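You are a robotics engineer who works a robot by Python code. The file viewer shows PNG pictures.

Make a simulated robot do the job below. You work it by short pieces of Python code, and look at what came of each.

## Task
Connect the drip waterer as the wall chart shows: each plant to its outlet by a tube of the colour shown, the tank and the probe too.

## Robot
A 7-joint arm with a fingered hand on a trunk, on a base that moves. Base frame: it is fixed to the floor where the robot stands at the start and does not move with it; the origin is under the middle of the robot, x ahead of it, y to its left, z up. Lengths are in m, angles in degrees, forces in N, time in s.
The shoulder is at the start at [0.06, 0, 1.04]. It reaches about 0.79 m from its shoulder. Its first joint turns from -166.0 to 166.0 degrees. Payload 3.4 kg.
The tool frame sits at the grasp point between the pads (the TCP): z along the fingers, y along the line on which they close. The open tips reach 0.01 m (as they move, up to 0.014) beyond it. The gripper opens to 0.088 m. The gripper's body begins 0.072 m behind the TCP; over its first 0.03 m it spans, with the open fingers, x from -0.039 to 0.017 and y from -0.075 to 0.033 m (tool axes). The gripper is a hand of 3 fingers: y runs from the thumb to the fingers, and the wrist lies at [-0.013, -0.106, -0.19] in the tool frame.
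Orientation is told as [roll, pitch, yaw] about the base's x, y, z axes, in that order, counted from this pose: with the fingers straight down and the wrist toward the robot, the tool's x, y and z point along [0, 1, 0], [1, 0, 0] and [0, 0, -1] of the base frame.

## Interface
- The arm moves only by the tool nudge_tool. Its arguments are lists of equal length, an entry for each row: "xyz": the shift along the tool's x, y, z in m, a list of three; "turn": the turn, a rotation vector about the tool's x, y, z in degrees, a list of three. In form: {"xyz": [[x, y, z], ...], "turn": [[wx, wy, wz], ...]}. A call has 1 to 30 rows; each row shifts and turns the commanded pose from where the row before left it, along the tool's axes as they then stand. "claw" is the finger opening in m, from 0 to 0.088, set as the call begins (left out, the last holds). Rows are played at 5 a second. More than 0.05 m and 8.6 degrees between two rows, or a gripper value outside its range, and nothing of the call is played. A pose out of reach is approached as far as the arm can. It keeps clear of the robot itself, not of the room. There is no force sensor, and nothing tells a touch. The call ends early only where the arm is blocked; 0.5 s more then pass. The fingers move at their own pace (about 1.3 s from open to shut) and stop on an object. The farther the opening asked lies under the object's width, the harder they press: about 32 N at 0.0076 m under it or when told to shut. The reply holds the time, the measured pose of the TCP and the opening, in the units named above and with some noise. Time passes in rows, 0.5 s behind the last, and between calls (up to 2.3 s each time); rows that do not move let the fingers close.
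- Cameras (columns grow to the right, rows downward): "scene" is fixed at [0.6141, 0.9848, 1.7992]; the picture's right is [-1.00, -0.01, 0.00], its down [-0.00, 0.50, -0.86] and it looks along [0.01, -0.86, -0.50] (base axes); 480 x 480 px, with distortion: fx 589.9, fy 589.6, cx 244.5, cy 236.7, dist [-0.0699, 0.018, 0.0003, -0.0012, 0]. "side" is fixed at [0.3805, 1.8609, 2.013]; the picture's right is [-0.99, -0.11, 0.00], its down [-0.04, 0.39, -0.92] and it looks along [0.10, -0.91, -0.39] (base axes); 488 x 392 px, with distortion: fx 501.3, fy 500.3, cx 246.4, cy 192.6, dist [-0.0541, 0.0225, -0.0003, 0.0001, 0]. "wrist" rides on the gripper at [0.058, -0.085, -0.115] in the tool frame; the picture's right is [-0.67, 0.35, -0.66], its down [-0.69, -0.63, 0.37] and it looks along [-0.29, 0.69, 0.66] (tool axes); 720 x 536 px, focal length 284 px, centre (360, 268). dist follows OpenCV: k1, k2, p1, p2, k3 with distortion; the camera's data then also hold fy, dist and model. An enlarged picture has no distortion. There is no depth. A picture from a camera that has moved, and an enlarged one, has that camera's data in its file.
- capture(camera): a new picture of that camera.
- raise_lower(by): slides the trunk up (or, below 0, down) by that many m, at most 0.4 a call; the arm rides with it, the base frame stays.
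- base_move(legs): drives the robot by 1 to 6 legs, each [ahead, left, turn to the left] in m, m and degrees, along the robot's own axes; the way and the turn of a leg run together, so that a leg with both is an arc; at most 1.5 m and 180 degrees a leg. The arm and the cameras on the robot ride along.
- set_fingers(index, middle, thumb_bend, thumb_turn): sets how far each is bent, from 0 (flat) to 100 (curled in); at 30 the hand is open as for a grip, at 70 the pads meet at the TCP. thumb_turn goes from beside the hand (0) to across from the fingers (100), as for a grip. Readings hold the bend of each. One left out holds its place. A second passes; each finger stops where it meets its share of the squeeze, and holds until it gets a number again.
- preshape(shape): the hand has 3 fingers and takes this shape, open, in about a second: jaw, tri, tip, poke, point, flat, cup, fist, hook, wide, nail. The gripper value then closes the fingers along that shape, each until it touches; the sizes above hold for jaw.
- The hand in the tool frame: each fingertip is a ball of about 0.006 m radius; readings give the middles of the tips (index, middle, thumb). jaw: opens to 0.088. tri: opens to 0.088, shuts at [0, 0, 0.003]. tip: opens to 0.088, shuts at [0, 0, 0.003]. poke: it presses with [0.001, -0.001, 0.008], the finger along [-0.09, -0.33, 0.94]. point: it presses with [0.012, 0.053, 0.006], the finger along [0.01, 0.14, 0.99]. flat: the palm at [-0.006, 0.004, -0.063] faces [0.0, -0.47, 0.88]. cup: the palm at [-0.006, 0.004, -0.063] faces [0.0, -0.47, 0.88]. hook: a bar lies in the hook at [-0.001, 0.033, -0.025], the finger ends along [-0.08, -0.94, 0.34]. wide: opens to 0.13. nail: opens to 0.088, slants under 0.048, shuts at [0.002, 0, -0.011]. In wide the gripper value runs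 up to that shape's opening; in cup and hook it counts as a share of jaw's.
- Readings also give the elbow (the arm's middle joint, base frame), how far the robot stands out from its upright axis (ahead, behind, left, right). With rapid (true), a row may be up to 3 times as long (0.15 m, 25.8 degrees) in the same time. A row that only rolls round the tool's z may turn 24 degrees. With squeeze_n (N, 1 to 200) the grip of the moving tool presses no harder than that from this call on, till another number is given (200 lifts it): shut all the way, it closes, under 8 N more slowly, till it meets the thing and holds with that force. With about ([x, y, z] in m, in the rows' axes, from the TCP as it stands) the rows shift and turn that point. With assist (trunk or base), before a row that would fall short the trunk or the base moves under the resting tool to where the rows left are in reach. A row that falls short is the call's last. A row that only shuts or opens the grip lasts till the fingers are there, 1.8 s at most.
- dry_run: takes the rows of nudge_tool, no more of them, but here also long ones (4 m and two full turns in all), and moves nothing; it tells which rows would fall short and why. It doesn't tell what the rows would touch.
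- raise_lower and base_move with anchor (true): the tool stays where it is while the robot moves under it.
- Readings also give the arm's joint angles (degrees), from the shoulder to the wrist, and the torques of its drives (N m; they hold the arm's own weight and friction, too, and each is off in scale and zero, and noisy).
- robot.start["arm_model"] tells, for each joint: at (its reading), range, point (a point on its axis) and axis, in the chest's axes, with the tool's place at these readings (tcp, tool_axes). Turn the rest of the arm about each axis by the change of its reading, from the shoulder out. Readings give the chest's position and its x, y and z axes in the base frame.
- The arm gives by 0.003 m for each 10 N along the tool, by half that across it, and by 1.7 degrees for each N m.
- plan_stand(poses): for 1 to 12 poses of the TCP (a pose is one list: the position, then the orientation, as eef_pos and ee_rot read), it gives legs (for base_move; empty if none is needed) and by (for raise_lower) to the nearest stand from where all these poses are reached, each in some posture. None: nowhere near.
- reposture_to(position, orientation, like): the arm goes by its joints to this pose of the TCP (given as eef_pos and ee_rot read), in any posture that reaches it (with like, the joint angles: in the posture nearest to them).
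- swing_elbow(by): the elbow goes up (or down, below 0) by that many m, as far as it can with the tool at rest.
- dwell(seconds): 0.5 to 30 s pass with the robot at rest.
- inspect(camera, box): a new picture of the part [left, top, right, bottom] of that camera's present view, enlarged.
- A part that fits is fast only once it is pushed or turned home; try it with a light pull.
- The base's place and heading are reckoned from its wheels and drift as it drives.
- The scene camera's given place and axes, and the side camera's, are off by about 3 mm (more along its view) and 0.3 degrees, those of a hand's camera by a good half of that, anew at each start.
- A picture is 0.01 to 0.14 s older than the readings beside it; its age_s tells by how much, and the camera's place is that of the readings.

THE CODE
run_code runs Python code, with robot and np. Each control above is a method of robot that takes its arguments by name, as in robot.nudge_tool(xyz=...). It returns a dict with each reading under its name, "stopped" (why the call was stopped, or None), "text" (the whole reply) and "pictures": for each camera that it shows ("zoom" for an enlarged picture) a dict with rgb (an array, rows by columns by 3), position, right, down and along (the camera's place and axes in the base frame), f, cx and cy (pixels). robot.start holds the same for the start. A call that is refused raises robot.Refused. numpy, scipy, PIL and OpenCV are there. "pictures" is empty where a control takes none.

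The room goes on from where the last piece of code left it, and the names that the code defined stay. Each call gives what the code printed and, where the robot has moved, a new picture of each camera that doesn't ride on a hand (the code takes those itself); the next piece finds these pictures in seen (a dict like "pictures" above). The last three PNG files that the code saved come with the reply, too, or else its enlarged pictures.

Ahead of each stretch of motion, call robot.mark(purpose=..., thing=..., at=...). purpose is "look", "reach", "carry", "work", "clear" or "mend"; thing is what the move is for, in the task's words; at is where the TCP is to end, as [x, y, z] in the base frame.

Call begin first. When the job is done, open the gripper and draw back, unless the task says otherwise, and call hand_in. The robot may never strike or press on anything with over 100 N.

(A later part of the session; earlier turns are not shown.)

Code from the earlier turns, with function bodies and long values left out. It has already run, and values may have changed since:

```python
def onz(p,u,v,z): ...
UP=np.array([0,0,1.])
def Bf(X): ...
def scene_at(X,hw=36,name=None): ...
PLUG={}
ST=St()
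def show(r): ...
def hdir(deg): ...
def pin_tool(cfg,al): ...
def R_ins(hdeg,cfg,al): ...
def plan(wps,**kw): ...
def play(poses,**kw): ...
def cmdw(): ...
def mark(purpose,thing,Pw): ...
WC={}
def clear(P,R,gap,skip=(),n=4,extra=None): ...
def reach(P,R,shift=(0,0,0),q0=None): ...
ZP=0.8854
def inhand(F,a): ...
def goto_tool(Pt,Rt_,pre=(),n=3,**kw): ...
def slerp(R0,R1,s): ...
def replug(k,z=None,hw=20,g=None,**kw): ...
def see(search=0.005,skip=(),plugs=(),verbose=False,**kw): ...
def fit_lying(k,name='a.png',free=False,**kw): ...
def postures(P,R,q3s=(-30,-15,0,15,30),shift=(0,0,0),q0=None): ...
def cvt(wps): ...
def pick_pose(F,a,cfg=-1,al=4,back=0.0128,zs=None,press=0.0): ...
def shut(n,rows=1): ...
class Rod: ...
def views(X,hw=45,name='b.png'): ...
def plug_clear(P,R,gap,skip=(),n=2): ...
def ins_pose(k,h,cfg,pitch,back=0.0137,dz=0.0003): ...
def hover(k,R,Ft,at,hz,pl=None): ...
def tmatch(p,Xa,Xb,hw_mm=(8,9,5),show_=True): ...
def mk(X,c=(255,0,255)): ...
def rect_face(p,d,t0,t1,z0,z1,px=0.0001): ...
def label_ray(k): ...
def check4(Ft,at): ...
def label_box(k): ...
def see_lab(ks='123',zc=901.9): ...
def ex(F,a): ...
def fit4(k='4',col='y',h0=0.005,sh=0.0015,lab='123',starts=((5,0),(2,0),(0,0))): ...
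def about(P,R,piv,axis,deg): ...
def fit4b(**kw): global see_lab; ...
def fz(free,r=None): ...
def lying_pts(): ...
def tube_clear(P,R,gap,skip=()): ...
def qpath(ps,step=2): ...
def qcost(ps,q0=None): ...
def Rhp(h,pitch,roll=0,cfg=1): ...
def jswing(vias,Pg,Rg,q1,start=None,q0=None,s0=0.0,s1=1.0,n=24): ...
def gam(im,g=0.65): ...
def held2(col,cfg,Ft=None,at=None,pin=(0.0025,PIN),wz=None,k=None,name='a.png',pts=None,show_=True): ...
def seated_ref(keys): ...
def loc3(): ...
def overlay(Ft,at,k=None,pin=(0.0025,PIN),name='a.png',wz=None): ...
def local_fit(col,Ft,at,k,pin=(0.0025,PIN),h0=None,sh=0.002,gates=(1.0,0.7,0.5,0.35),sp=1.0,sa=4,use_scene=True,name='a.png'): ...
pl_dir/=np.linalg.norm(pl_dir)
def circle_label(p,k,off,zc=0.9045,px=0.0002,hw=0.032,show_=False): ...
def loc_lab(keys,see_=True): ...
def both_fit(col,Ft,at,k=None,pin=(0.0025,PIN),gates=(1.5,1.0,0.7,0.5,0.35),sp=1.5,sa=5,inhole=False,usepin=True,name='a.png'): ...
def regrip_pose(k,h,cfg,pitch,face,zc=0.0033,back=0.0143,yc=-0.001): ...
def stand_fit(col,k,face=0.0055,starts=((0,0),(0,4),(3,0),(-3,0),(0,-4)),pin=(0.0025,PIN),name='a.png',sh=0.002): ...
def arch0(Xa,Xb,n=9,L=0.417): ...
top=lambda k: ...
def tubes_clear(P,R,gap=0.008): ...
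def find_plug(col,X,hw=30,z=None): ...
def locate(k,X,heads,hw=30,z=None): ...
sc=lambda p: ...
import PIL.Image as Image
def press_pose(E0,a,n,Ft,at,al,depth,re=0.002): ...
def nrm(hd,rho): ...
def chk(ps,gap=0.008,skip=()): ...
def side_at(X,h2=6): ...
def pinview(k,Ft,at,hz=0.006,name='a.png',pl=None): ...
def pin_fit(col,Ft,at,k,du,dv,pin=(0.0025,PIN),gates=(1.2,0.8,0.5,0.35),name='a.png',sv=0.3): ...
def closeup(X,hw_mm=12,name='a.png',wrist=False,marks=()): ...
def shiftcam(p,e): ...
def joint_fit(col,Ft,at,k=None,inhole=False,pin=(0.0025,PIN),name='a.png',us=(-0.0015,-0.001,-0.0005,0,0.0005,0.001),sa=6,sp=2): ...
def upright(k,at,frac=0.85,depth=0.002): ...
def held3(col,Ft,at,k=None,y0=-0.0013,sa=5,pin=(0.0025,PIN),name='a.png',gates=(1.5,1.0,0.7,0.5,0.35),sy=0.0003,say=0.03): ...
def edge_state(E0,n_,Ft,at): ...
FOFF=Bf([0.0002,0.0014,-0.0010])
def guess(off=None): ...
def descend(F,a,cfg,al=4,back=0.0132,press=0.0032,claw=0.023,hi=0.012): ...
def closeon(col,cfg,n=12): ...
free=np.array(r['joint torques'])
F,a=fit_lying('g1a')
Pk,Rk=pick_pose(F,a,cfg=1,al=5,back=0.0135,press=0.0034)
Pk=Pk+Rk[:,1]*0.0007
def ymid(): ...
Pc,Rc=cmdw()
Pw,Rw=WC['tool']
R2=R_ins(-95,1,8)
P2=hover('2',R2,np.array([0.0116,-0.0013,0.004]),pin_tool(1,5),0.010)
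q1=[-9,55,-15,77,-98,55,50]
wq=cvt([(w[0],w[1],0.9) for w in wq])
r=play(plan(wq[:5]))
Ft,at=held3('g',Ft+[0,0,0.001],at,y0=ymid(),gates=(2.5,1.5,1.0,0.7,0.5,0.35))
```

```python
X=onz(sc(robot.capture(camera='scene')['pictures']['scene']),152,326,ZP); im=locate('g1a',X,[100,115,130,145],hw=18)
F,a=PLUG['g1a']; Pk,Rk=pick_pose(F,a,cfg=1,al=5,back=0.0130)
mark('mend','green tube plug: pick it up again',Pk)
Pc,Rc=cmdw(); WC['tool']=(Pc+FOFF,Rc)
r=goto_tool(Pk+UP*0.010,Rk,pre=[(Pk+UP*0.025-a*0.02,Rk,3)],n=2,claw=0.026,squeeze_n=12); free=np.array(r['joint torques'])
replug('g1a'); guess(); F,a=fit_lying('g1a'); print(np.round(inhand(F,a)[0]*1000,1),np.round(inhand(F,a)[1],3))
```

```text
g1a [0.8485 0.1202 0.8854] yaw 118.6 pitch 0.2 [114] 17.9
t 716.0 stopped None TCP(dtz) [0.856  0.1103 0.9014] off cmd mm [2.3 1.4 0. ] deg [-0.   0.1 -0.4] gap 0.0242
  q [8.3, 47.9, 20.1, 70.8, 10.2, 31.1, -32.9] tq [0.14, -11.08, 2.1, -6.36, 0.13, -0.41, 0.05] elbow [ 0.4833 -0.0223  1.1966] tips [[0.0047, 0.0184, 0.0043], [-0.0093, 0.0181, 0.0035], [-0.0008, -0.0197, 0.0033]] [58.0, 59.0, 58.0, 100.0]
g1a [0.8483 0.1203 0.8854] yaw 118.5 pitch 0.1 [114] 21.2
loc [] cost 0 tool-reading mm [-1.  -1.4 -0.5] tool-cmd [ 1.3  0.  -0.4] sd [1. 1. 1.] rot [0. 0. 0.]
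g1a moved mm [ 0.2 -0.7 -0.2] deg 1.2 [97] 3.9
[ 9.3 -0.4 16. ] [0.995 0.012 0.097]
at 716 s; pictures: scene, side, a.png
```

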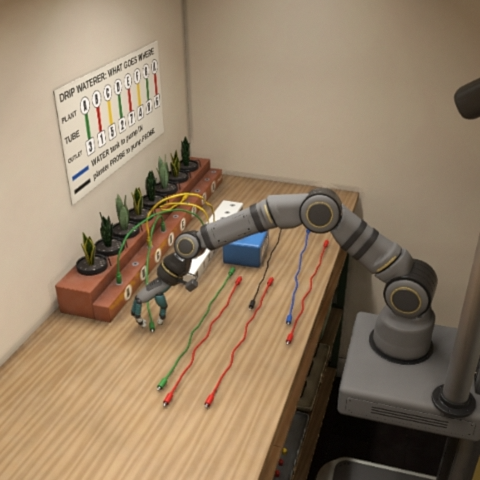

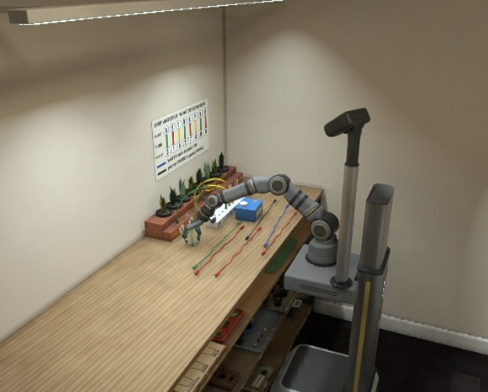

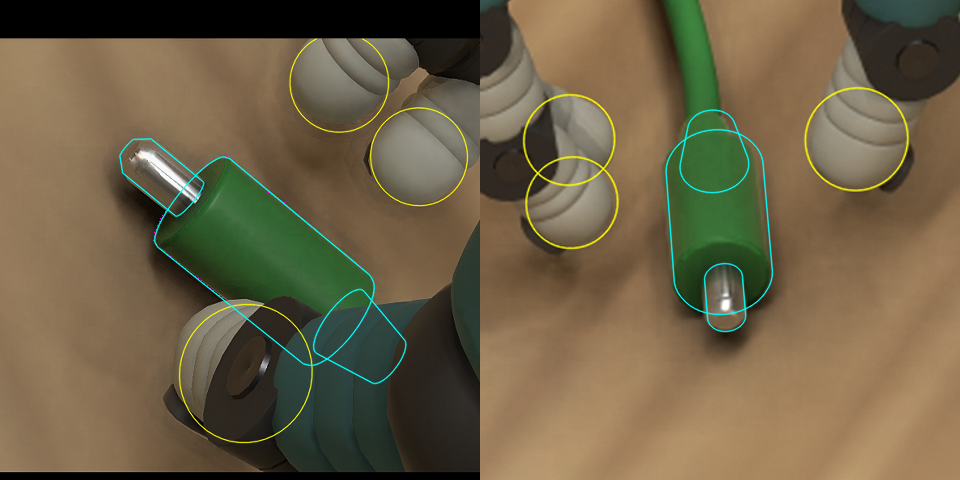

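```python
Pk,Rk=pick_pose(F,a,cfg=1,al=5,back=0.0133,press=0.0034); Pk=Pk+Rk[:,1]*0.0007
r=goto_tool(Pk,Rk,n=3,claw=0.023); print(fz(free))
r=shut(7); print(fz(free)); guess(FOFF+UP*0.002); Ft,at=held3('g',np.array([0.0112,-0.0013,0.004]),pin_tool(1,4),y0=ymid())
```

```text
t 717.2 stopped None TCP(dtz) [0.8557 0.1097 0.8907] off cmd mm [1.5 1.5 2.7] deg [-0.1 -0.2 -0.1] gap 0.0223
  q [8.7, 48.5, 20.5, 72.3, 10.5, 28.3, -33.5] tq [-0.11, -9.33, 1.41, -4.83, -0.04, 0.19, 0.09] elbow [ 0.4864 -0.0242  1.1936] tips [[0.0044, 0.0167, 0.0045], [-0.01, 0.0172, 0.003], [0.0, -0.0181, 0.0026]] [59.0, 60.0, 59.0, 100.0]
[2.  0.2 2.7]
t 718.0 stopped None TCP(dtz) [0.8556 0.1096 0.8912] off cmd mm [1.4 1.4 3.2] deg [-0.1 -0.2 -0.2] gap 0.005
  q [8.7, 48.5, 20.4, 72.2, 10.5, 28.3, -33.4] tq [0.36, -8.45, 0.79, -3.94, -0.2, 0.45, -0.01] elbow [ 0.4864 -0.0242  1.1936] tips [[0.0047, 0.0079, 0.0038], [-0.0099, 0.0091, 0.0041], [0.0002, -0.014, 0.0029]] [67.0, 67.0, 66.0, 100.0]
[2.9 1.2 4.1]
loc [] cost 0 tool-reading mm [-1.1 -0.6 -0.5] tool-cmd [0.3 0.7 2.8] sd [1. 1. 1.] rot [0. 0. 0.]
in hand F [ 0.0106 -0.0024  0.0031] a [ 0.9999  0.0108 -0.0098] alpha -0.6 behind [ 5.8 20.4 10.5] outward [-0.7 -0.8  0.3] give [-2.1 -0.8 -1.8] sd [0.32 0.16 0.41 1.   1.92] [60]
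  cost 5.0 Mt [-1.4 -2.5  3.2] z at thumb 3.2
at 718 s; pictures: scene, side, a.png
```

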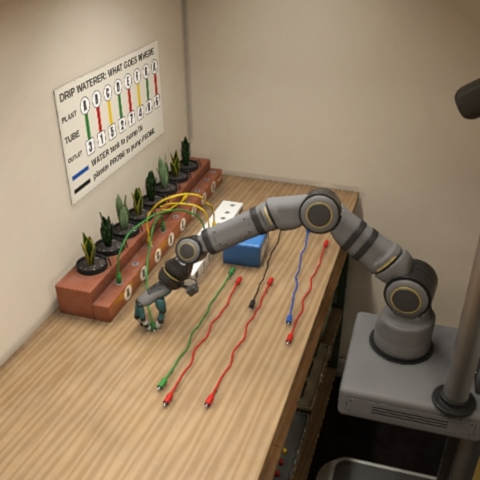

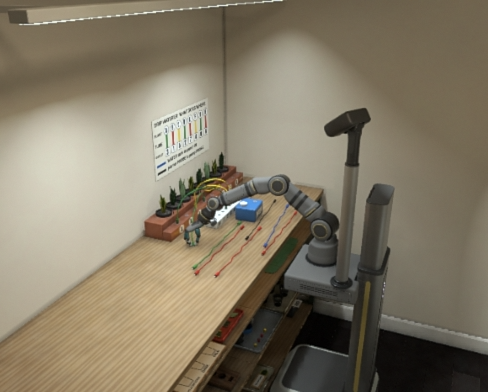

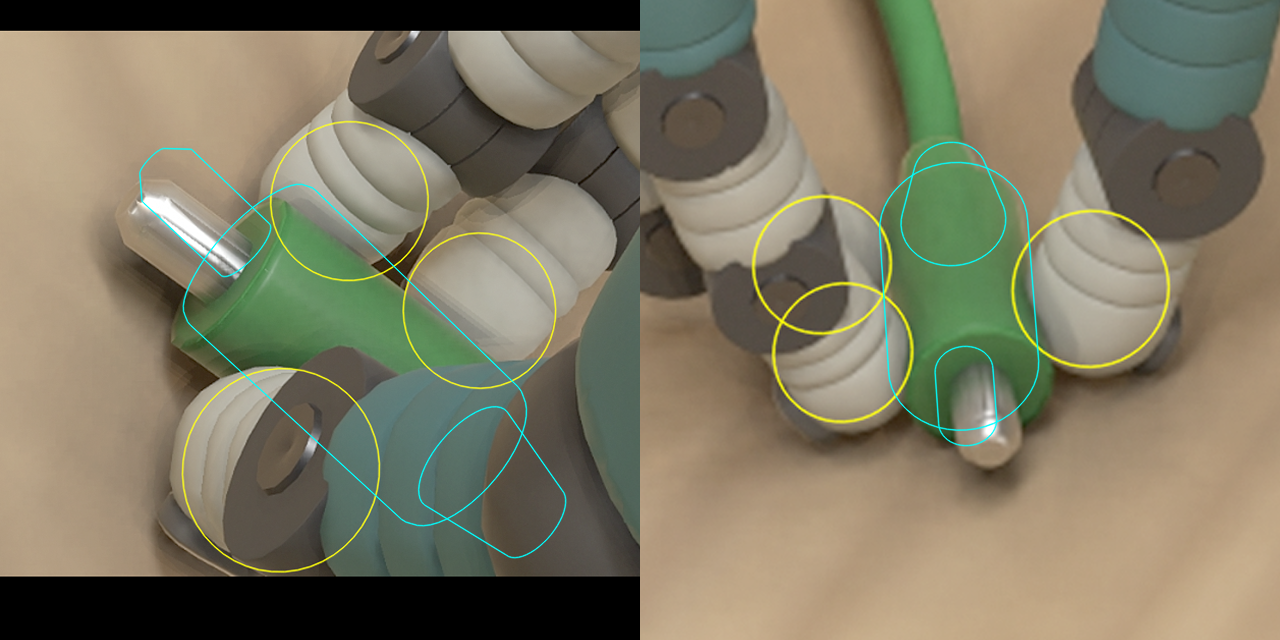

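```python
Ft=np.array([0.0106,-0.0024,0.0048]); at=pin_tool(1,4)
E0=Bf([0.9625,0.093,0.928]); n_=nrm(180,20); P1,R1=press_pose(E0,pl_dir,n_,Ft,at,7,0.002)
Pc,Rc=cmdw(); WC['tool']=(Pc+Bf([0.0004,0.0014,-0.0008]),Rc); Pw,Rw=WC['tool']
ps=plan(cvt([(Pw+Bf([0.008,0,0.014]),slerp(Rw,R1,0.08),0.8),(Bf([.915,.10,.945]),slerp(Rw,R1,0.7),1),(P1+n_*0.007,R1,1),(P1,R1,1.2)]),wmax=8.2); chk(ps[1:]); print(len(ps))
mark('carry','green tube plug for outlet 2: seat it deeper in the fingers at the ledge edge',P1)
r=play(ps); free=np.array([0.1,-12.3,0,-7.6,0.05,-0.83,0.1]); print(fz(free))
loc_lab('AB'); Ft,at=held3('g',np.array([0.011,-0.002,0.0055]),pin_tool(1,6),y0=ymid(),gates=(3,2,1.5,1.0,0.7,0.5,0.35)); g,sw,s_=edge_state(E0,n_,Ft,at)
```

```text
qcost (np.float64(9.266875306409805), np.float64(119.80155650883523), np.float64(9.541700040273446), 6.926723202319608e-05, [-9, 54, -4, 59, 14, 10, -3])
sim (6, [('ttip-ledge', 2.1), ('mtip-ledge', 2.7), ('itip-ledge', 4.7), ('mid-ledge', 10.4), ('mtip-table', 25.1)], [-9, 54, -4, 59, 14, 10, -3], 0.0001)
tubes {'g3': ('mid', 49.4), 'y2': ('wrist', 273.6), 'y1': ('flange', 193.7), 'g1': ('mtip', 21.2)}
7
t 719.9 stopped None TCP(dtz) [0.9624 0.093  0.9407] off cmd mm [1.7 0.5 1.1] deg [0.1 0.1 0. ] gap 0.0075
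  q [-9.0, 54.1, -4.4, 58.8, 13.5, 10.1, -2.5] tq [0.09, -11.52, 0.11, -6.67, -0.03, -0.59, 0.04] elbow [0.5009 0.0288 1.1692] tips [[0.0056, 0.0075, 0.0044], [-0.0098, 0.0089, 0.0027], [0.0013, -0.0127, 0.0022]] [67.0, 67.0, 64.0, 100.0]
[0.5 0.2 1.2]
loc ['B'] cost 0.1 tool-reading mm [-1.  -0.  -1.2] tool-cmd [ 0.7  0.5 -0.1] sd [0.65 1.36 0.73] rot [-0.02  0.    0.02]
 label A [ -0.5  905.2   20.32  72.  ]
 label B [  0.01 904.93  20.34  82.  ]
 shift [-0.62  1.09  0.  ] tool-cmd [ 0.1  1.6 -0.1] [('ttip-ledge', 2.0), ('mtip-ledge', 2.6)]
in hand F [ 0.0109 -0.0026  0.006 ] a [ 0.9889 -0.0269  0.1462] alpha 8.4 behind [ 5.7 21.2  9.8] outward [0.8 0.3 2.4] give [-2.5 -1.5 -2.7] sd [0.35 0.22 0.3  0.97 1.86] [81]
  cost 6.5 Mt [-1.  -2.3  4.3] z at thumb 4.26
gap to edge -1.4 sideways 0.0 plug slope to edge -1.2 [('ttip-ledge', 2.0), ('mtip-ledge', 2.6), ('itip-ledge', 4.6)]
at 721 s; pictures: scene, side, a.png
```

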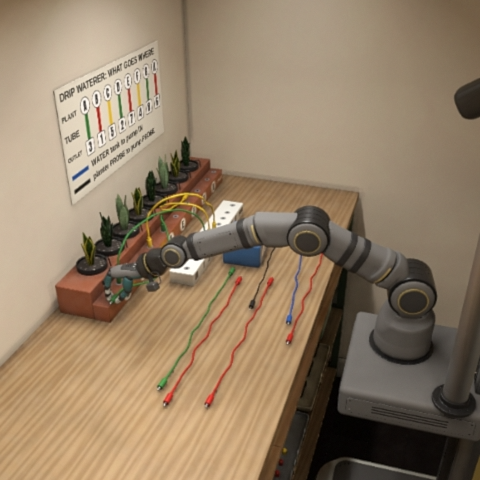

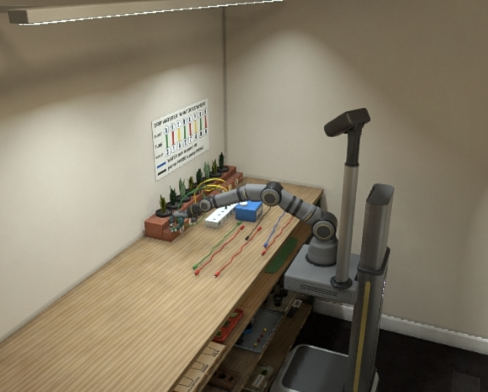

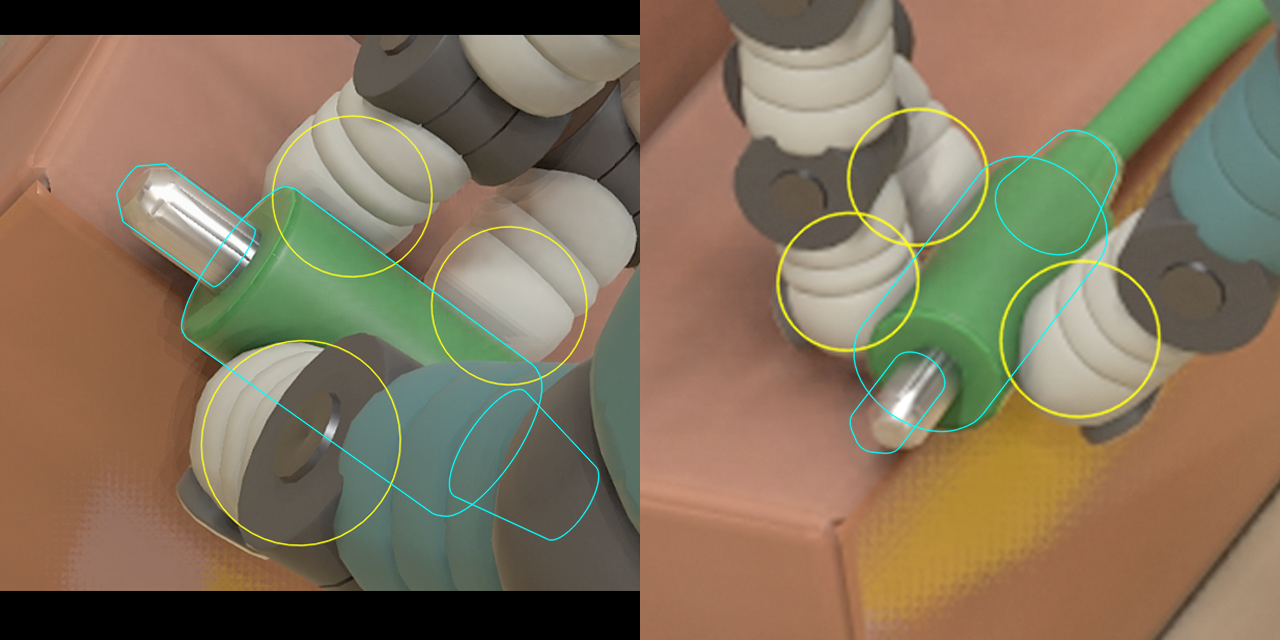

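```python
Pc,Rc=cmdw(); r=play(plan([(Pc-n_*0.0042,Rc,3)]),claw=0.0,squeeze_n=3); print(fz(free))
loc_lab('AB'); Ft,at=held3('g',Ft-[0,0,0.0015],pin_tool(1,7),y0=ymid(),gates=(2.5,1.5,1.0,0.7,0.5,0.35)); g,sw,s_=edge_state(E0,n_,Ft,at)
```

```text
t 721.9 stopped None TCP(dtz) [0.9635 0.0946 0.9392] off cmd mm [1.4 2.1 3.6] deg [ 0.2 -0.1  0.2] gap 0.0074
  q [-8.8, 54.8, -4.2, 58.2, 13.4, 10.0, -2.6] tq [0.92, -10.9, 0.08, -5.19, -0.06, -0.3, -0.04] elbow [0.4986 0.0285 1.1684] tips [[0.0048, 0.0073, 0.0046], [-0.0098, 0.0089, 0.0027], [0.0013, -0.0146, 0.0034]] [68.0, 67.0, 65.0, 100.0]
[1.8 1.2 2.1]
loc ['B'] cost 0.0 tool-reading mm [-1.2 -0.9 -1.2] tool-cmd [0.2 1.2 2.3] sd [0.65 1.36 0.73] rot [-0.   -0.    0.02]
 label A [ -0.28 904.84  20.34  73.  ]
 label B [ -0.08 904.73  20.36  73.  ]
 shift [-0.37  0.68  0.03] tool-cmd [-0.2  1.9  2.4] [('ttip-ledge', 0.5), ('mtip-ledge', 1.1)]
in hand F [ 0.0105 -0.003   0.0042] a [ 0.9921 -0.0104  0.1248] alpha 7.2 behind [ 5.8 20.5  9.1] outward [-1.2 -1.1 -0.4] give [-2.2 -0.8 -1.6] sd [0.34 0.21 0.27 0.83 1.67] [107]
  cost 7.6 Mt [-1.4 -2.9  2.7] z at thumb 2.7
gap to edge -1.7 sideways 0.0 plug slope to edge 0.0 [('ttip-ledge', 0.5), ('mtip-ledge', 1.1), ('itip-ledge', 3.1)]
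at 722 s; pictures: scene, side, a.png
```

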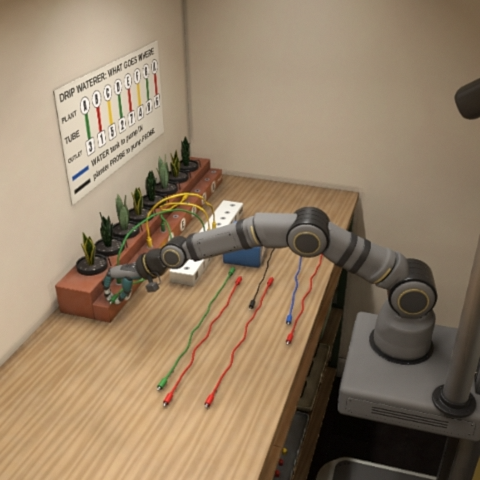

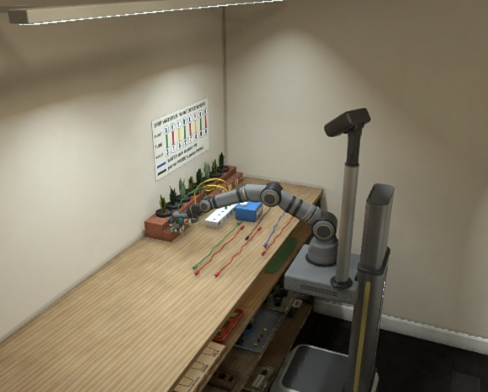

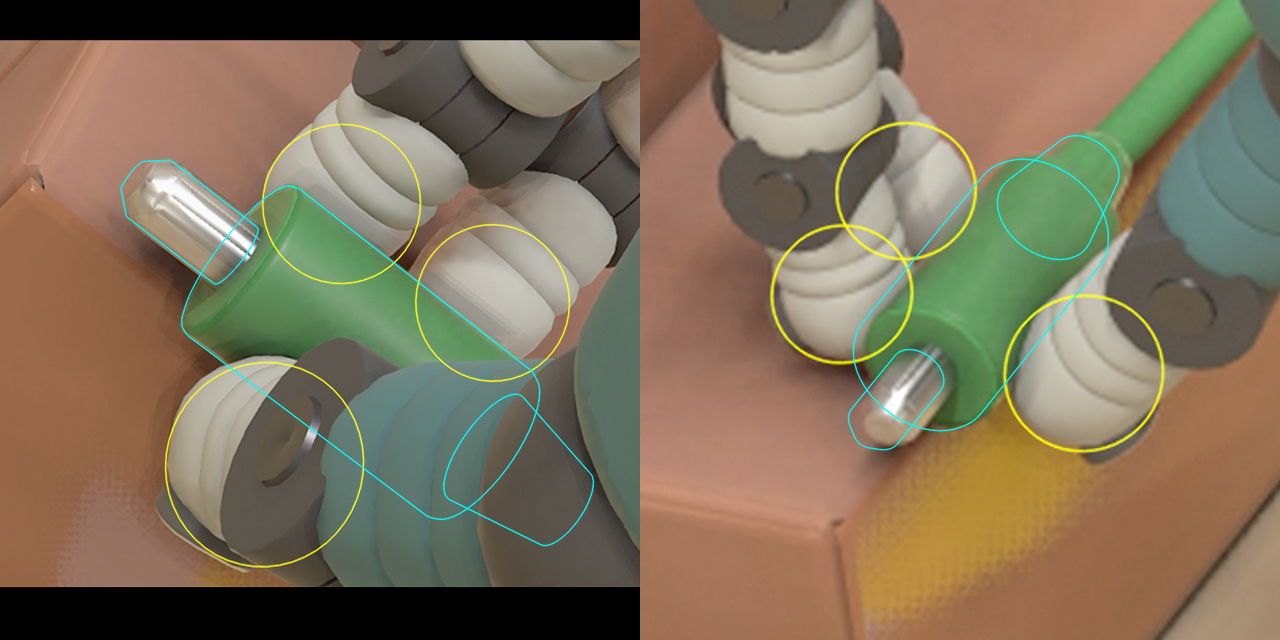

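```python
Pc,Rc=cmdw(); r=play(plan([(Pc+n_*0.0016+Bf([-0.0006,0,0]),Rc,1)]),claw=0.0,squeeze_n=14); print(fz(free))
loc_lab('AB'); Ft,at=held3('g',Ft-[0,0,0.0005],pin_tool(1,7),y0=ymid(),gates=(2.5,1.5,1.0,0.7,0.5,0.35)); g,sw,s_=edge_state(E0,n_,Ft,at)
```

```text
t 722.9 stopped None TCP(dtz) [0.9632 0.0949 0.9389] off cmd mm [2.2 2.4 1.8] deg [0.1 0.1 0.1] gap 0.0053
  q [-9.0, 54.6, -4.4, 58.4, 13.4, 10.0, -2.5] tq [-0.24, -11.98, 0.0, -6.1, -0.01, -0.45, 0.12] elbow [0.4986 0.0285 1.1684] tips [[0.0086, 0.0061, 0.0041], [-0.01, 0.0093, 0.0026], [0.001, -0.0124, 0.0025]] [68.0, 68.0, 65.0, 100.0]
[ 2.4 -0.   0.3]
loc ['B'] cost 0.1 tool-reading mm [-1.5 -0.9 -1.8] tool-cmd [ 0.7  1.6 -0.1] sd [0.65 1.37 0.72] rot [ 0.03 -0.01 -0.  ]
 label A [ -0.14 904.86  20.38  84.  ]
 label B [ -0.9  904.26  20.48  77.  ]
 shift [ 0.45 -0.1  -0.54] tool-cmd [ 1.2  1.5 -0.6] [('mtip-ledge', -0.4), ('ttip-ledge', 0.2)]
in hand F [ 0.0099 -0.002   0.0008] a [0.9985 0.0182 0.0525] alpha 3.0 behind [ 1.  19.6  9. ] outward [-3.3 -2.8 -2.1] give [-3.7 -0.5 -2.8] sd [0.35 0.23 0.27 0.7  1.53] [84]
  cost 6.1 Mt [-2.1 -2.2  0.2] z at thumb 0.26
gap to edge -0.8 sideways 0.4 plug slope to edge 4.1 [('mtip-ledge', -0.4), ('ttip-ledge', 0.2), ('itip-ledge', 1.6)]
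at 725 s; pictures: scene, side, a.png
```

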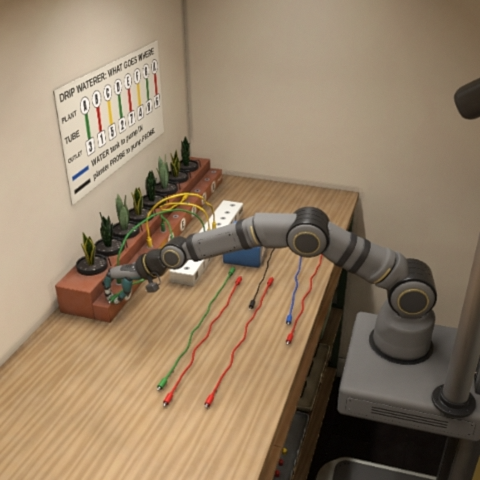

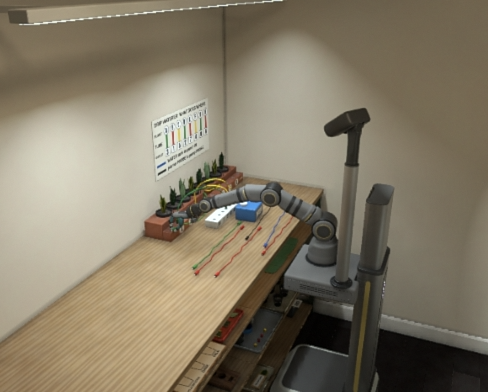

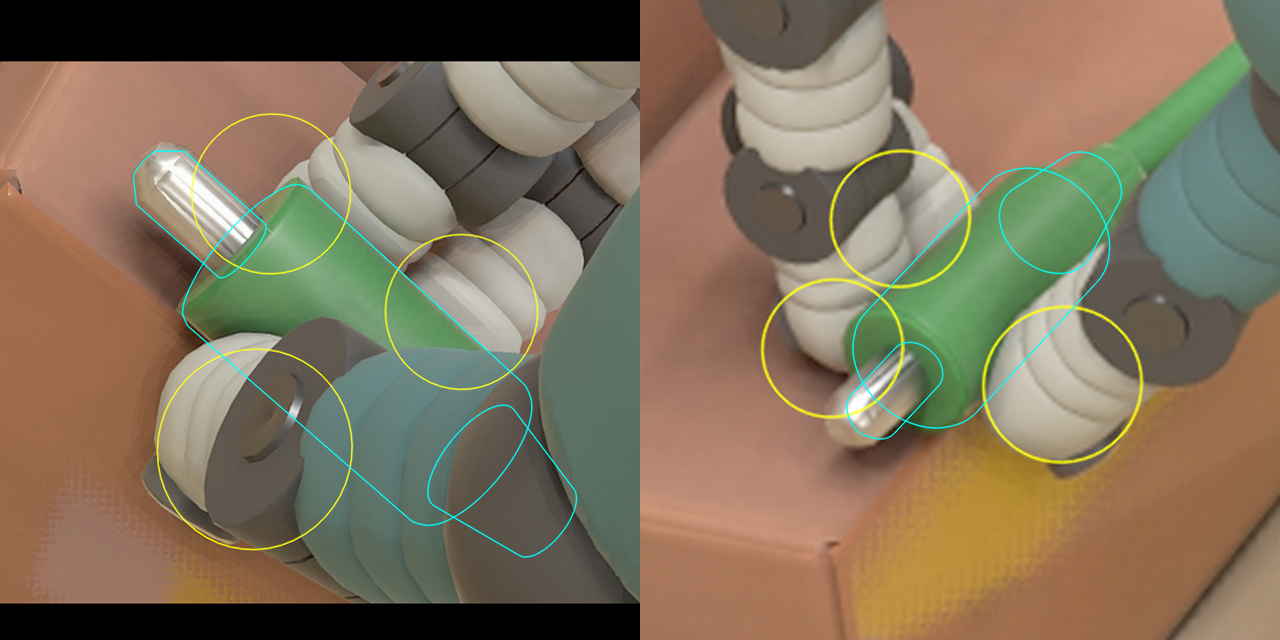

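```python
r=robot.dwell(seconds=0.5); ST.last=r; show(r)
loc_lab('AB'); Ft,at=joint_fit('g',Ft+[0,0.0005,0.0007],at,us=(-0.0005,0,0.0005))
```

```text
t 725.5 stopped None TCP(dtz) [0.9636 0.0943 0.9388] off cmd mm [2.6 1.8 1.7] deg [0.  0.1 0.1] gap 0.0062
  q [-8.9, 54.7, -4.3, 58.3, 13.4, 10.0, -2.6] tq [-0.28, -11.73, 0.52, -6.26, 0.04, -0.2, 0.08] elbow [0.4986 0.0285 1.1684] tips [[0.0021, 0.0082, 0.0035], [-0.0089, 0.0087, 0.0021], [0.0012, -0.0106, 0.0023]] [67.0, 70.0, 65.0, 100.0]
loc ['B'] cost 0.1 tool-reading mm [-1.5 -0.8 -1.8] tool-cmd [ 1.1  1.  -0.1] sd [0.65 1.36 0.72] rot [ 0.02 -0.   -0.  ]
 label A [ -0.14 904.87  20.38  66.  ]
 label B [ -0.13 904.69  20.4   70.  ]
 shift [-0.1   0.26 -0.23] tool-cmd [ 1.   1.3 -0.4] [('mtip-ledge', -0.1), ('ttip-ledge', 0.3)]
   u -0.0005 7.5 [53, 73] [ 8.5 56.7]
   u 0 10.8 [52, 85] [ 8.2 56.7]
   u 0.0005 13.8 [52, 85] [ 7.7 56.8]
in hand F [ 0.0102 -0.0012  0.0018] a [0.9756 0.1289 0.1779] alpha 10.3 behind [ 6.4 17.3  9.9] outward [-3.1 -3.7 -2.1] give [-1.7  0.3 -4.9] sd [0.13 0.15 0.15 0.78 1.01] [52, 85]
  shift 0 Mt [-1.5 -2.8 -0.3]
at 725 s; pictures: scene, side, a.png
```

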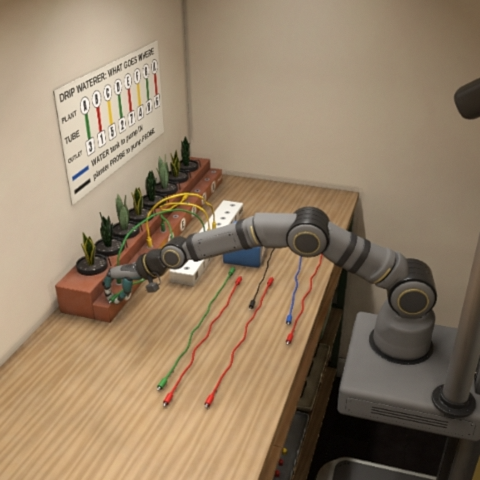

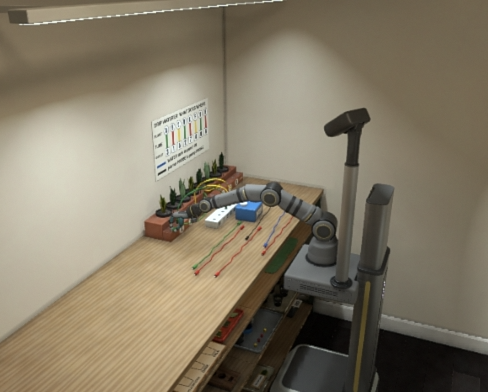

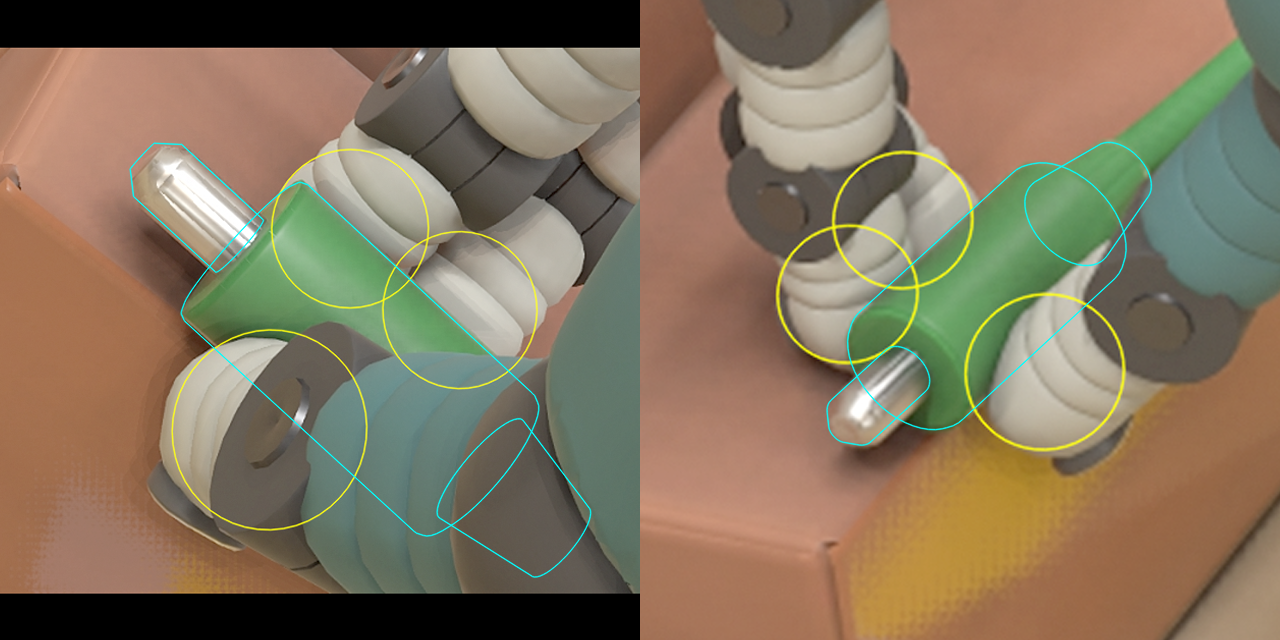

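```python
Pc,Rc=cmdw(); WC['tool']=(Pc+FOFF,Rc); Pw,Rw=WC['tool']
R2=R_ins(-95,1,8); P2=hover('2',R2,np.array([0.011,-0.002,0.0005]),pin_tool(1,5),0.010)
wq=jswing([(0.05,Pw+n_*0.008+Bf([-0.004,0,0])),(0.25,Bf([.90,.05,.955])),(0.55,Bf([.865,-.05,.965])),(0.85,Bf([.848,-.17,.966]))],P2,R2,[-9,55,-15,77,-98,55,50],s0=0.05,s1=0.8,n=20)
mark('carry','green tube plug to pump outlet 2',P2)
wq=cvt([(w[0],w[1],0.9) for w in wq]); chk(plan(wq)[2:])
r=play(plan(wq[:6]))
guess(); Ft,at=held3('g',Ft,at,y0=ymid(),gates=(2.5,1.5,1.0,0.7,0.5,0.35),say=0.07)
```

```text
qcost (np.float64(8.407395297214634), np.float64(300.871710991274), np.float64(10.0), 9.807972850134914e-05, [-39, 83, -73, 77, -30, 23, 28])
sim (18, [('cam-table', 15.1), ('mtip-ledge', 19.7), ('index-pump', 20.0), ('itip-pump', 20.1), ('itip-ledge', 20.2)], [-39, 83, -73, 77, -30, 23, 28], 0.0001)
tubes {'g3': ('ttip', 25.6), 'y2': ('mtip', 63.2), 'y1': ('mid', 84.9), 'g1': ('itip', 27.3)}
t 727.5 stopped None TCP(dtz) [0.8948 0.0327 0.9584] off cmd mm [0.9 0.7 0.7] deg [-0.1  0.2 -0.1] gap 0.0003
  q [-22.6, 43.4, -24.2, 71.3, -0.5, 24.0, -0.1] tq [-0.11, -11.05, -1.45, -7.41, -0.12, -0.47, 0.11] elbow [0.465  0.0623 1.2128] tips [[0.0056, 0.0009, 0.0033], [-0.0094, 0.0009, 0.0033], [-0.0017, -0.0036, 0.0032]] [70.0, 71.0, 33.0, 100.0]
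loc [] cost 0 tool-reading mm [-0.9 -1.  -0.2] tool-cmd [-0.1 -0.2  0.5] sd [1. 1. 1.] rot [0. 0. 0.]
in hand F [ 0.0112 -0.0007 -0.0007] a [0.9882 0.075  0.1332] alpha 7.7 behind [ 4.9 19.7 12.4] outward [-4.8 -6.8 -5.6] give [-7.3 -5.1 -7.4] sd [0.28 0.7  1.13 3.58 3.25] [15]
  cost 3.8 Mt [-0.7 -1.6 -2.3] z at thumb -2.39
at 728 s; pictures: scene, side, a.png
```

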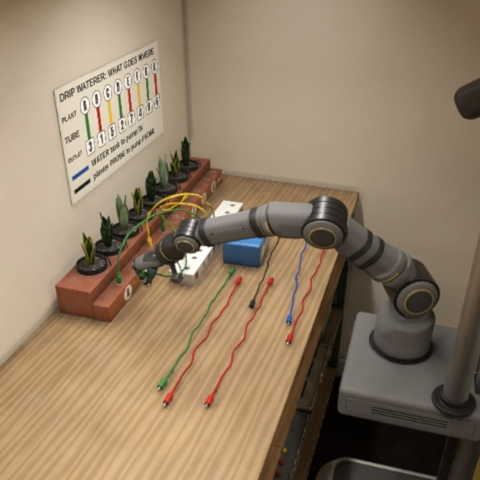

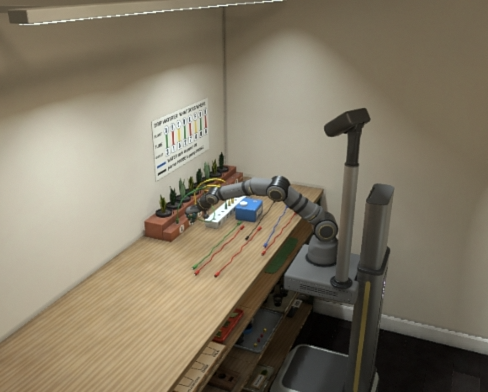

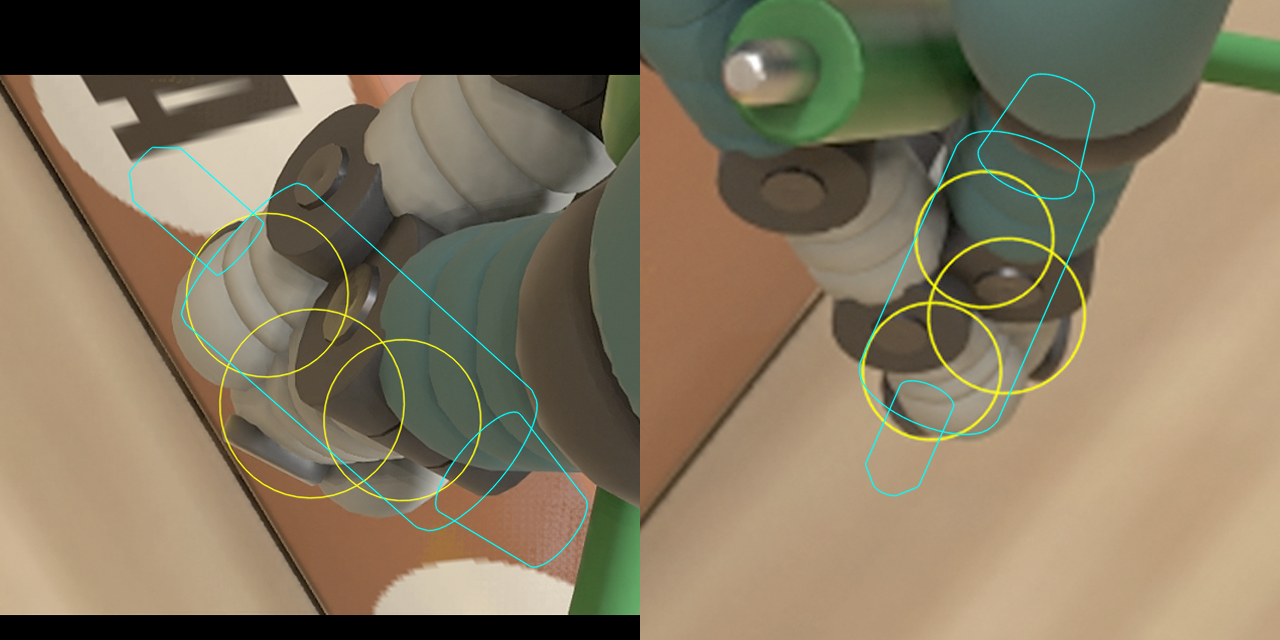

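```python
views(Bf([.90,-.05,.97]),60)
p=scene_at(Bf([.90,-.05,.97]),45); Image.fromarray(np.asarray(p['rgb'])).resize((900,900),Image.LANCZOS).save('a.png')
```

```text
at 728 s; pictures: b.png, a.png
```

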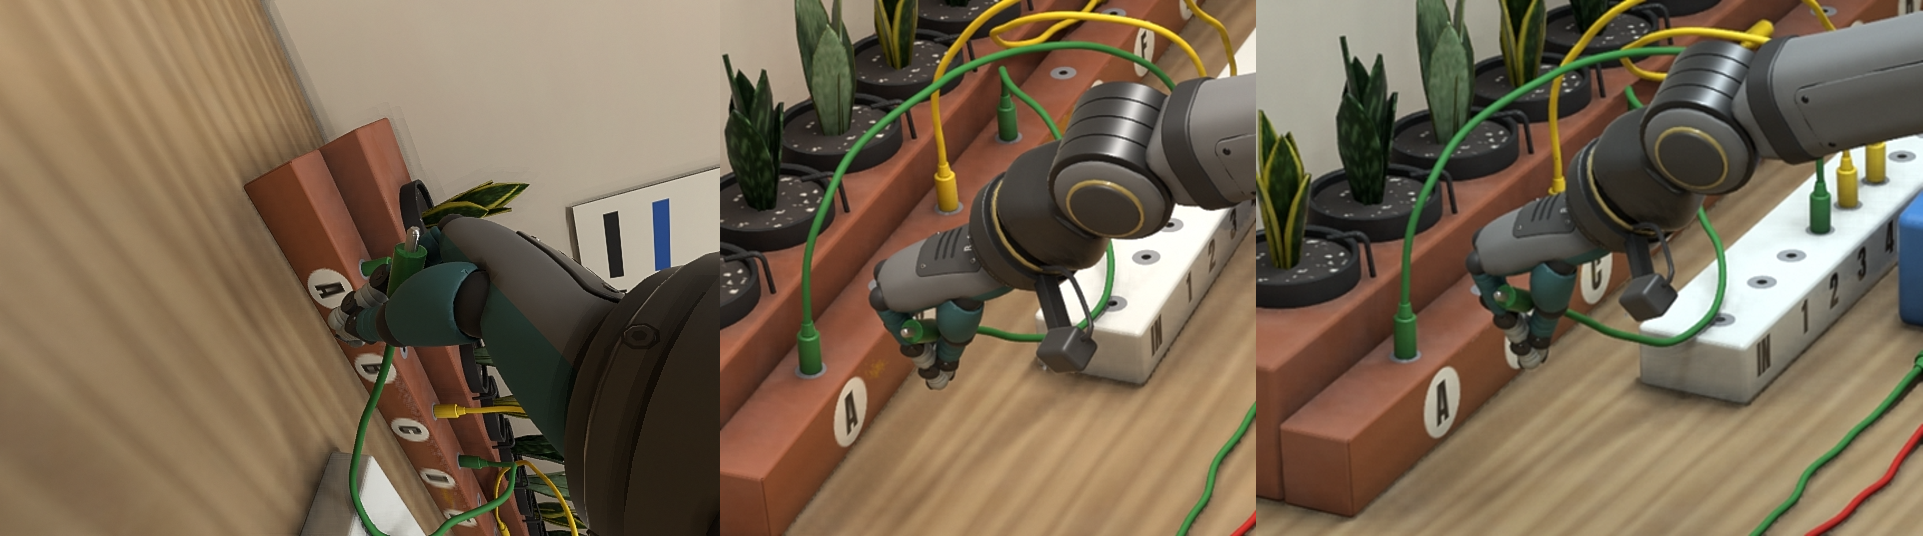

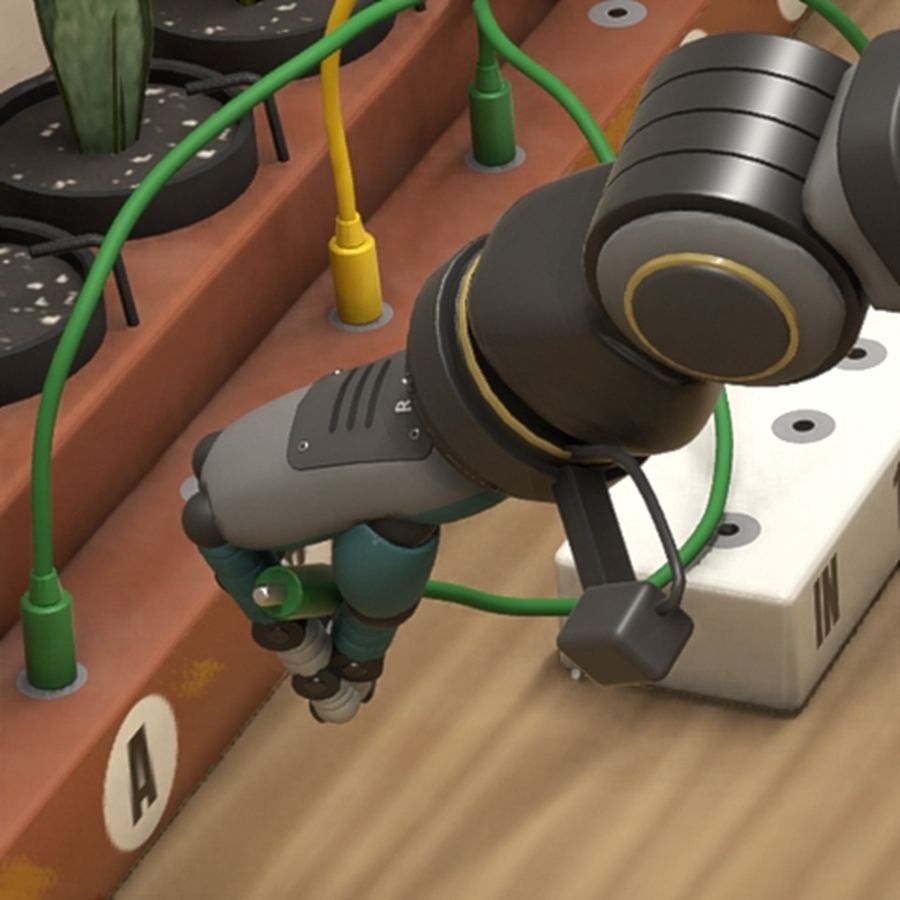

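```python
Pc,Rc=cmdw(); Pk,Rk=pick_pose(Bf([0.885,0.095,ZP]),hdir(104),cfg=1,al=6,back=0.0134); Pe=Pk+UP*0.006
mark('mend','green tube plug: lay it on the table to grip anew',Pe)
r=play(plan([(Bf([.89,.075,.935]),slerp(Rc,Rk,0.7),4),(Pe,Rk,3)])); see(); views(Bf([.88,.05,.92]),60)
for h in(-40,-48,-55,-62):
    for pit in(10,14):
        P,R=ins_pose('2',h,1,pit,dz=0.0003); print(h,pit,[c for c in clear(P,R,0.01,n=9) if c[0] not in('itip-pump','index-pump','thumb-pump','ttip-pump')][:3],plug_clear(P,R,0.01,skip=('g1a',),n=1),tube_clear(P,R,0.01,skip=('g1a',)),reach(P,R)[0],[np.round(q).tolist() for q in postures(P,R)[:2]])
```

```text
t 730.2 stopped None TCP(dtz) [0.8888 0.0843 0.8973] off cmd mm [1.  0.7 0.9] deg [-0.   0.  -0.2] gap 0.0003
  q [-1.0, 51.1, 4.3, 63.6, 16.9, 29.8, -21.5] tq [0.31, -11.79, 0.82, -7.43, 0.06, -0.38, 0.03] elbow [0.4959 0.0065 1.1805] tips [[0.005, -0.0006, 0.0025], [-0.008, 0.0004, 0.0035], [-0.0011, -0.0014, 0.0031]] [71.0, 71.0, 70.0, 100.0]
loc [] cost 0 tool-reading mm [-0.5  0.2 -0.3] tool-cmd [0.5 0.9 0.6] sd [1. 1. 1.] rot [0. 0. 0.]
-40 10 [('cam-table', 1.0), ('thumb-tank', 7.8), ('cam-tank', 10.9)] [('cam-r1b', 26.7)] ('ka', 'cam', np.float64(15.6)) 0.401 [[24.0, 41.0, 0.0, 106.0, -27.0, -52.0, -69.0], [11.0, 42.0, -15.0, 106.0, -25.0, -55.0, -61.0]]
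-40 14 [('thumb-tank', 7.8), ('cam-table', 10.5), ('cam-tank', 12.4)] [('cam-r1b', 29.2)] ('ka', 'cam', np.float64(18.8)) 0.402 [[24.0, 39.0, 0.0, 106.0, -30.0, -47.0, -64.0], [11.0, 40.0, -15.0, 106.0, -29.0, -50.0, -56.0]]
-48 10 [('cam-table', 1.0), ('palm-pump', 13.1), ('thumb-tank', 14.5)] [('cam-r1b', 8.1)] ('ka', 'cam', np.float64(20.0)) 0.397 [[19.0, 40.0, 0.0, 107.0, -11.0, -50.0, -78.0], [6.0, 41.0, -15.0, 107.0, -11.0, -51.0, -68.0]]
-48 14 [('cam-table', 10.5), ('thumb-tank', 14.3), ('mtip-pump', 14.8)] [('cam-r1b', 12.6)] ('ka', 'cam', np.float64(23.0)) 0.398 [[19.0, 39.0, 0.0, 107.0, -13.0, -45.0, -74.0], [7.0, 40.0, -15.0, 107.0, -13.0, -46.0, -64.0]]
-55 10 [('cam-table', 1.0), ('palm-pump', 9.1), ('mtip-pump', 14.9)] [('cam-r1b', -2.4)] ('r1b', 'cam', np.float64(14.9)) 0.399 [[15.0, 41.0, 0.0, 106.0, 3.0, -49.0, -85.0], [2.0, 42.0, -15.0, 106.0, 3.0, -49.0, -76.0]]
-55 14 [('cam-table', 10.5), ('palm-pump', 14.2), ('mtip-pump', 14.8)] [('cam-r1b', 4.5)] ('r1b', 'cam', np.float64(19.0)) 0.4 [[16.0, 39.0, 0.0, 106.0, 2.0, -44.0, -83.0], [3.0, 40.0, -15.0, 106.0, 1.0, -44.0, -72.0]]
-62 10 [('cam-table', 1.0), ('palm-pump', 7.7), ('mtip-pump', 14.9)] [('cam-r1b', -8.8)] ('r1b', 'cam', np.float64(-1.0)) 0.407 [[12.0, 42.0, 0.0, 104.0, 17.0, -49.0, -93.0], [-1.0, 43.0, -15.0, 104.0, 17.0, -47.0, -84.0]]
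-62 14 [('cam-table', 10.5), ('palm-pump', 13.2), ('mtip-pump', 14.8)] [('cam-r1b', -0.1)] ('r1b', 'cam', np.float64(7.0)) 0.407 [[12.0, 40.0, 0.0, 104.0, 17.0, -44.0, -92.0], [-1.0, 41.0, -15.0, 104.0, 16.0, -42.0, -82.0]]
at 730 s; pictures: scene, side, b.png
```

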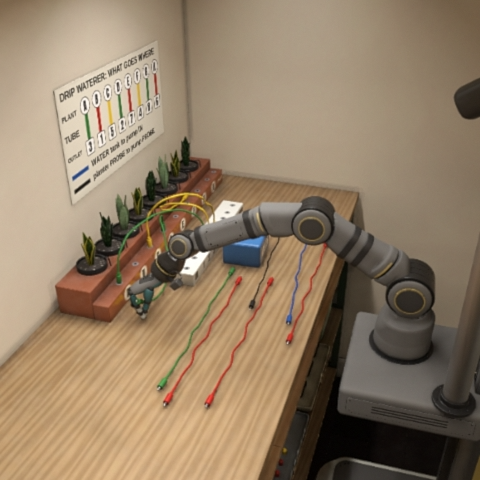

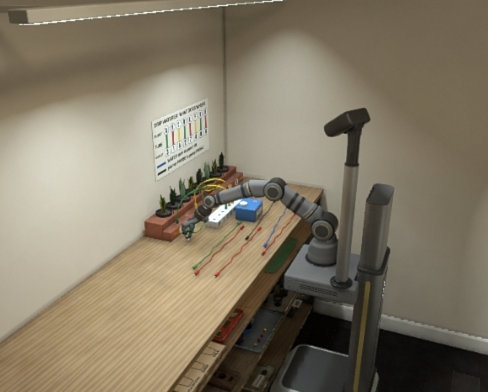

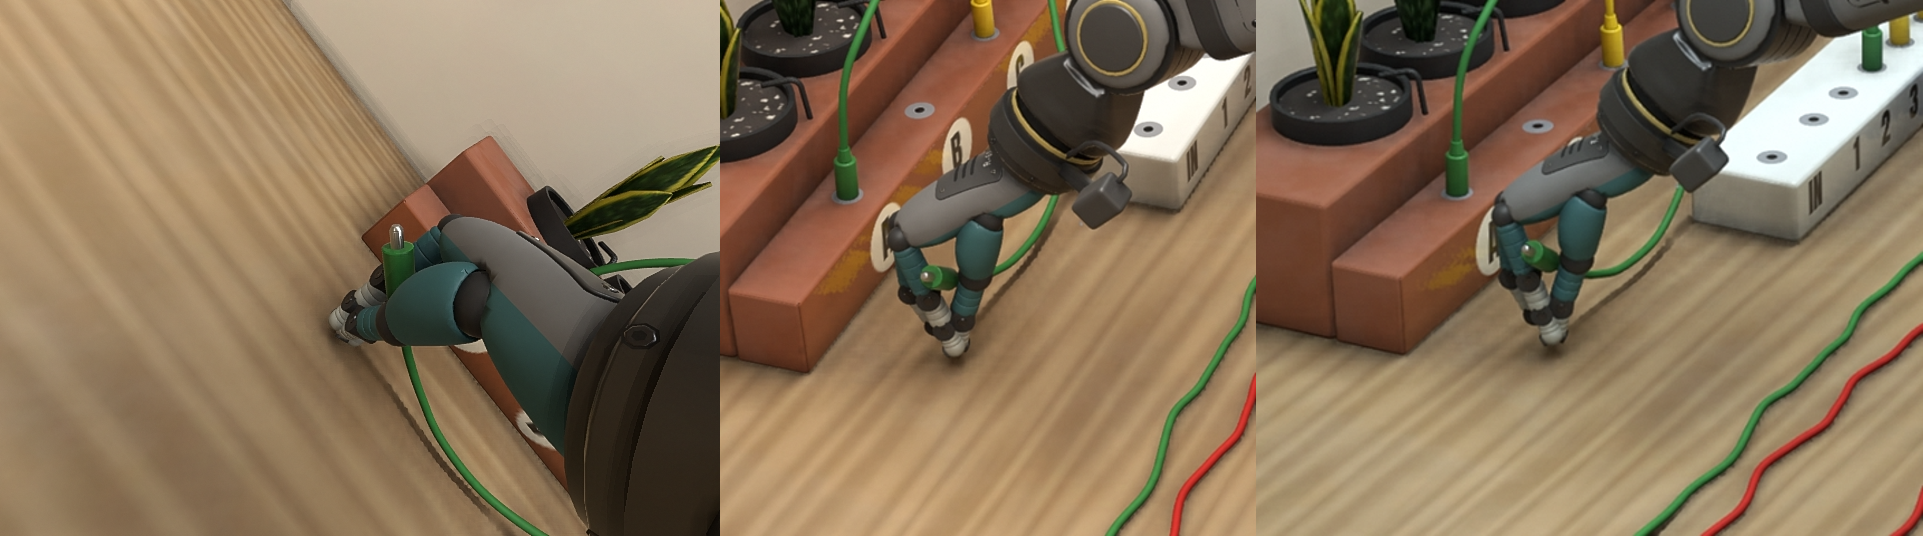

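```python
Pk,Rk=pick_pose(Bf([0.852,0.122,ZP]),hdir(113),cfg=1,al=6,back=0.0134); Pe=Pk+UP*0.005
r=play(plan([(Pe,Rk,4)])); r=robot.nudge_tool(xyz=[[0,0,0]]*2,turn=[[0,0,0]]*2,claw=0.024,squeeze_n=12); ST.last=r; show(r); free=np.array(r['joint torques'])
guess(); views(Bf([.86,.10,.90]),40)
```

```text
t 731.9 stopped None TCP(dtz) [0.8578 0.1115 0.8961] off cmd mm [1.3 0.3 0.7] deg [-0.3 -0.  -0.3] gap 0.0003
  q [2.4, 46.5, 11.6, 72.6, 17.9, 27.9, -31.4] tq [0.22, -11.08, 1.88, -7.15, 0.15, -0.19, 0.02] elbow [ 0.4822 -0.0028  1.1996] tips [[0.0063, 0.0012, 0.0025], [-0.01, 0.0004, 0.0036], [-0.0019, -0.0006, 0.0027]] [71.0, 71.0, 32.0, 100.0]
t 733.4 stopped None TCP(dtz) [0.8578 0.1118 0.8961] off cmd mm [1.3 0.6 0.7] deg [-0.1  0.1 -0.2] gap 0.0216
  q [2.4, 46.6, 11.6, 72.5, 17.9, 28.0, -31.4] tq [0.18, -11.53, 1.33, -6.84, 0.12, -0.34, 0.04] elbow [ 0.4822 -0.0028  1.1996] tips [[0.0049, 0.0176, 0.0036], [-0.0083, 0.018, 0.0041], [-0.0003, -0.0191, 0.0031]] [59.0, 59.0, 60.0, 100.0]
loc [] cost 0 tool-reading mm [-0.7 -0.7 -0. ] tool-cmd [ 0.6 -0.   0.7] sd [1. 1. 1.] rot [0. 0. 0.]
at 733 s; pictures: scene, side, b.png
```

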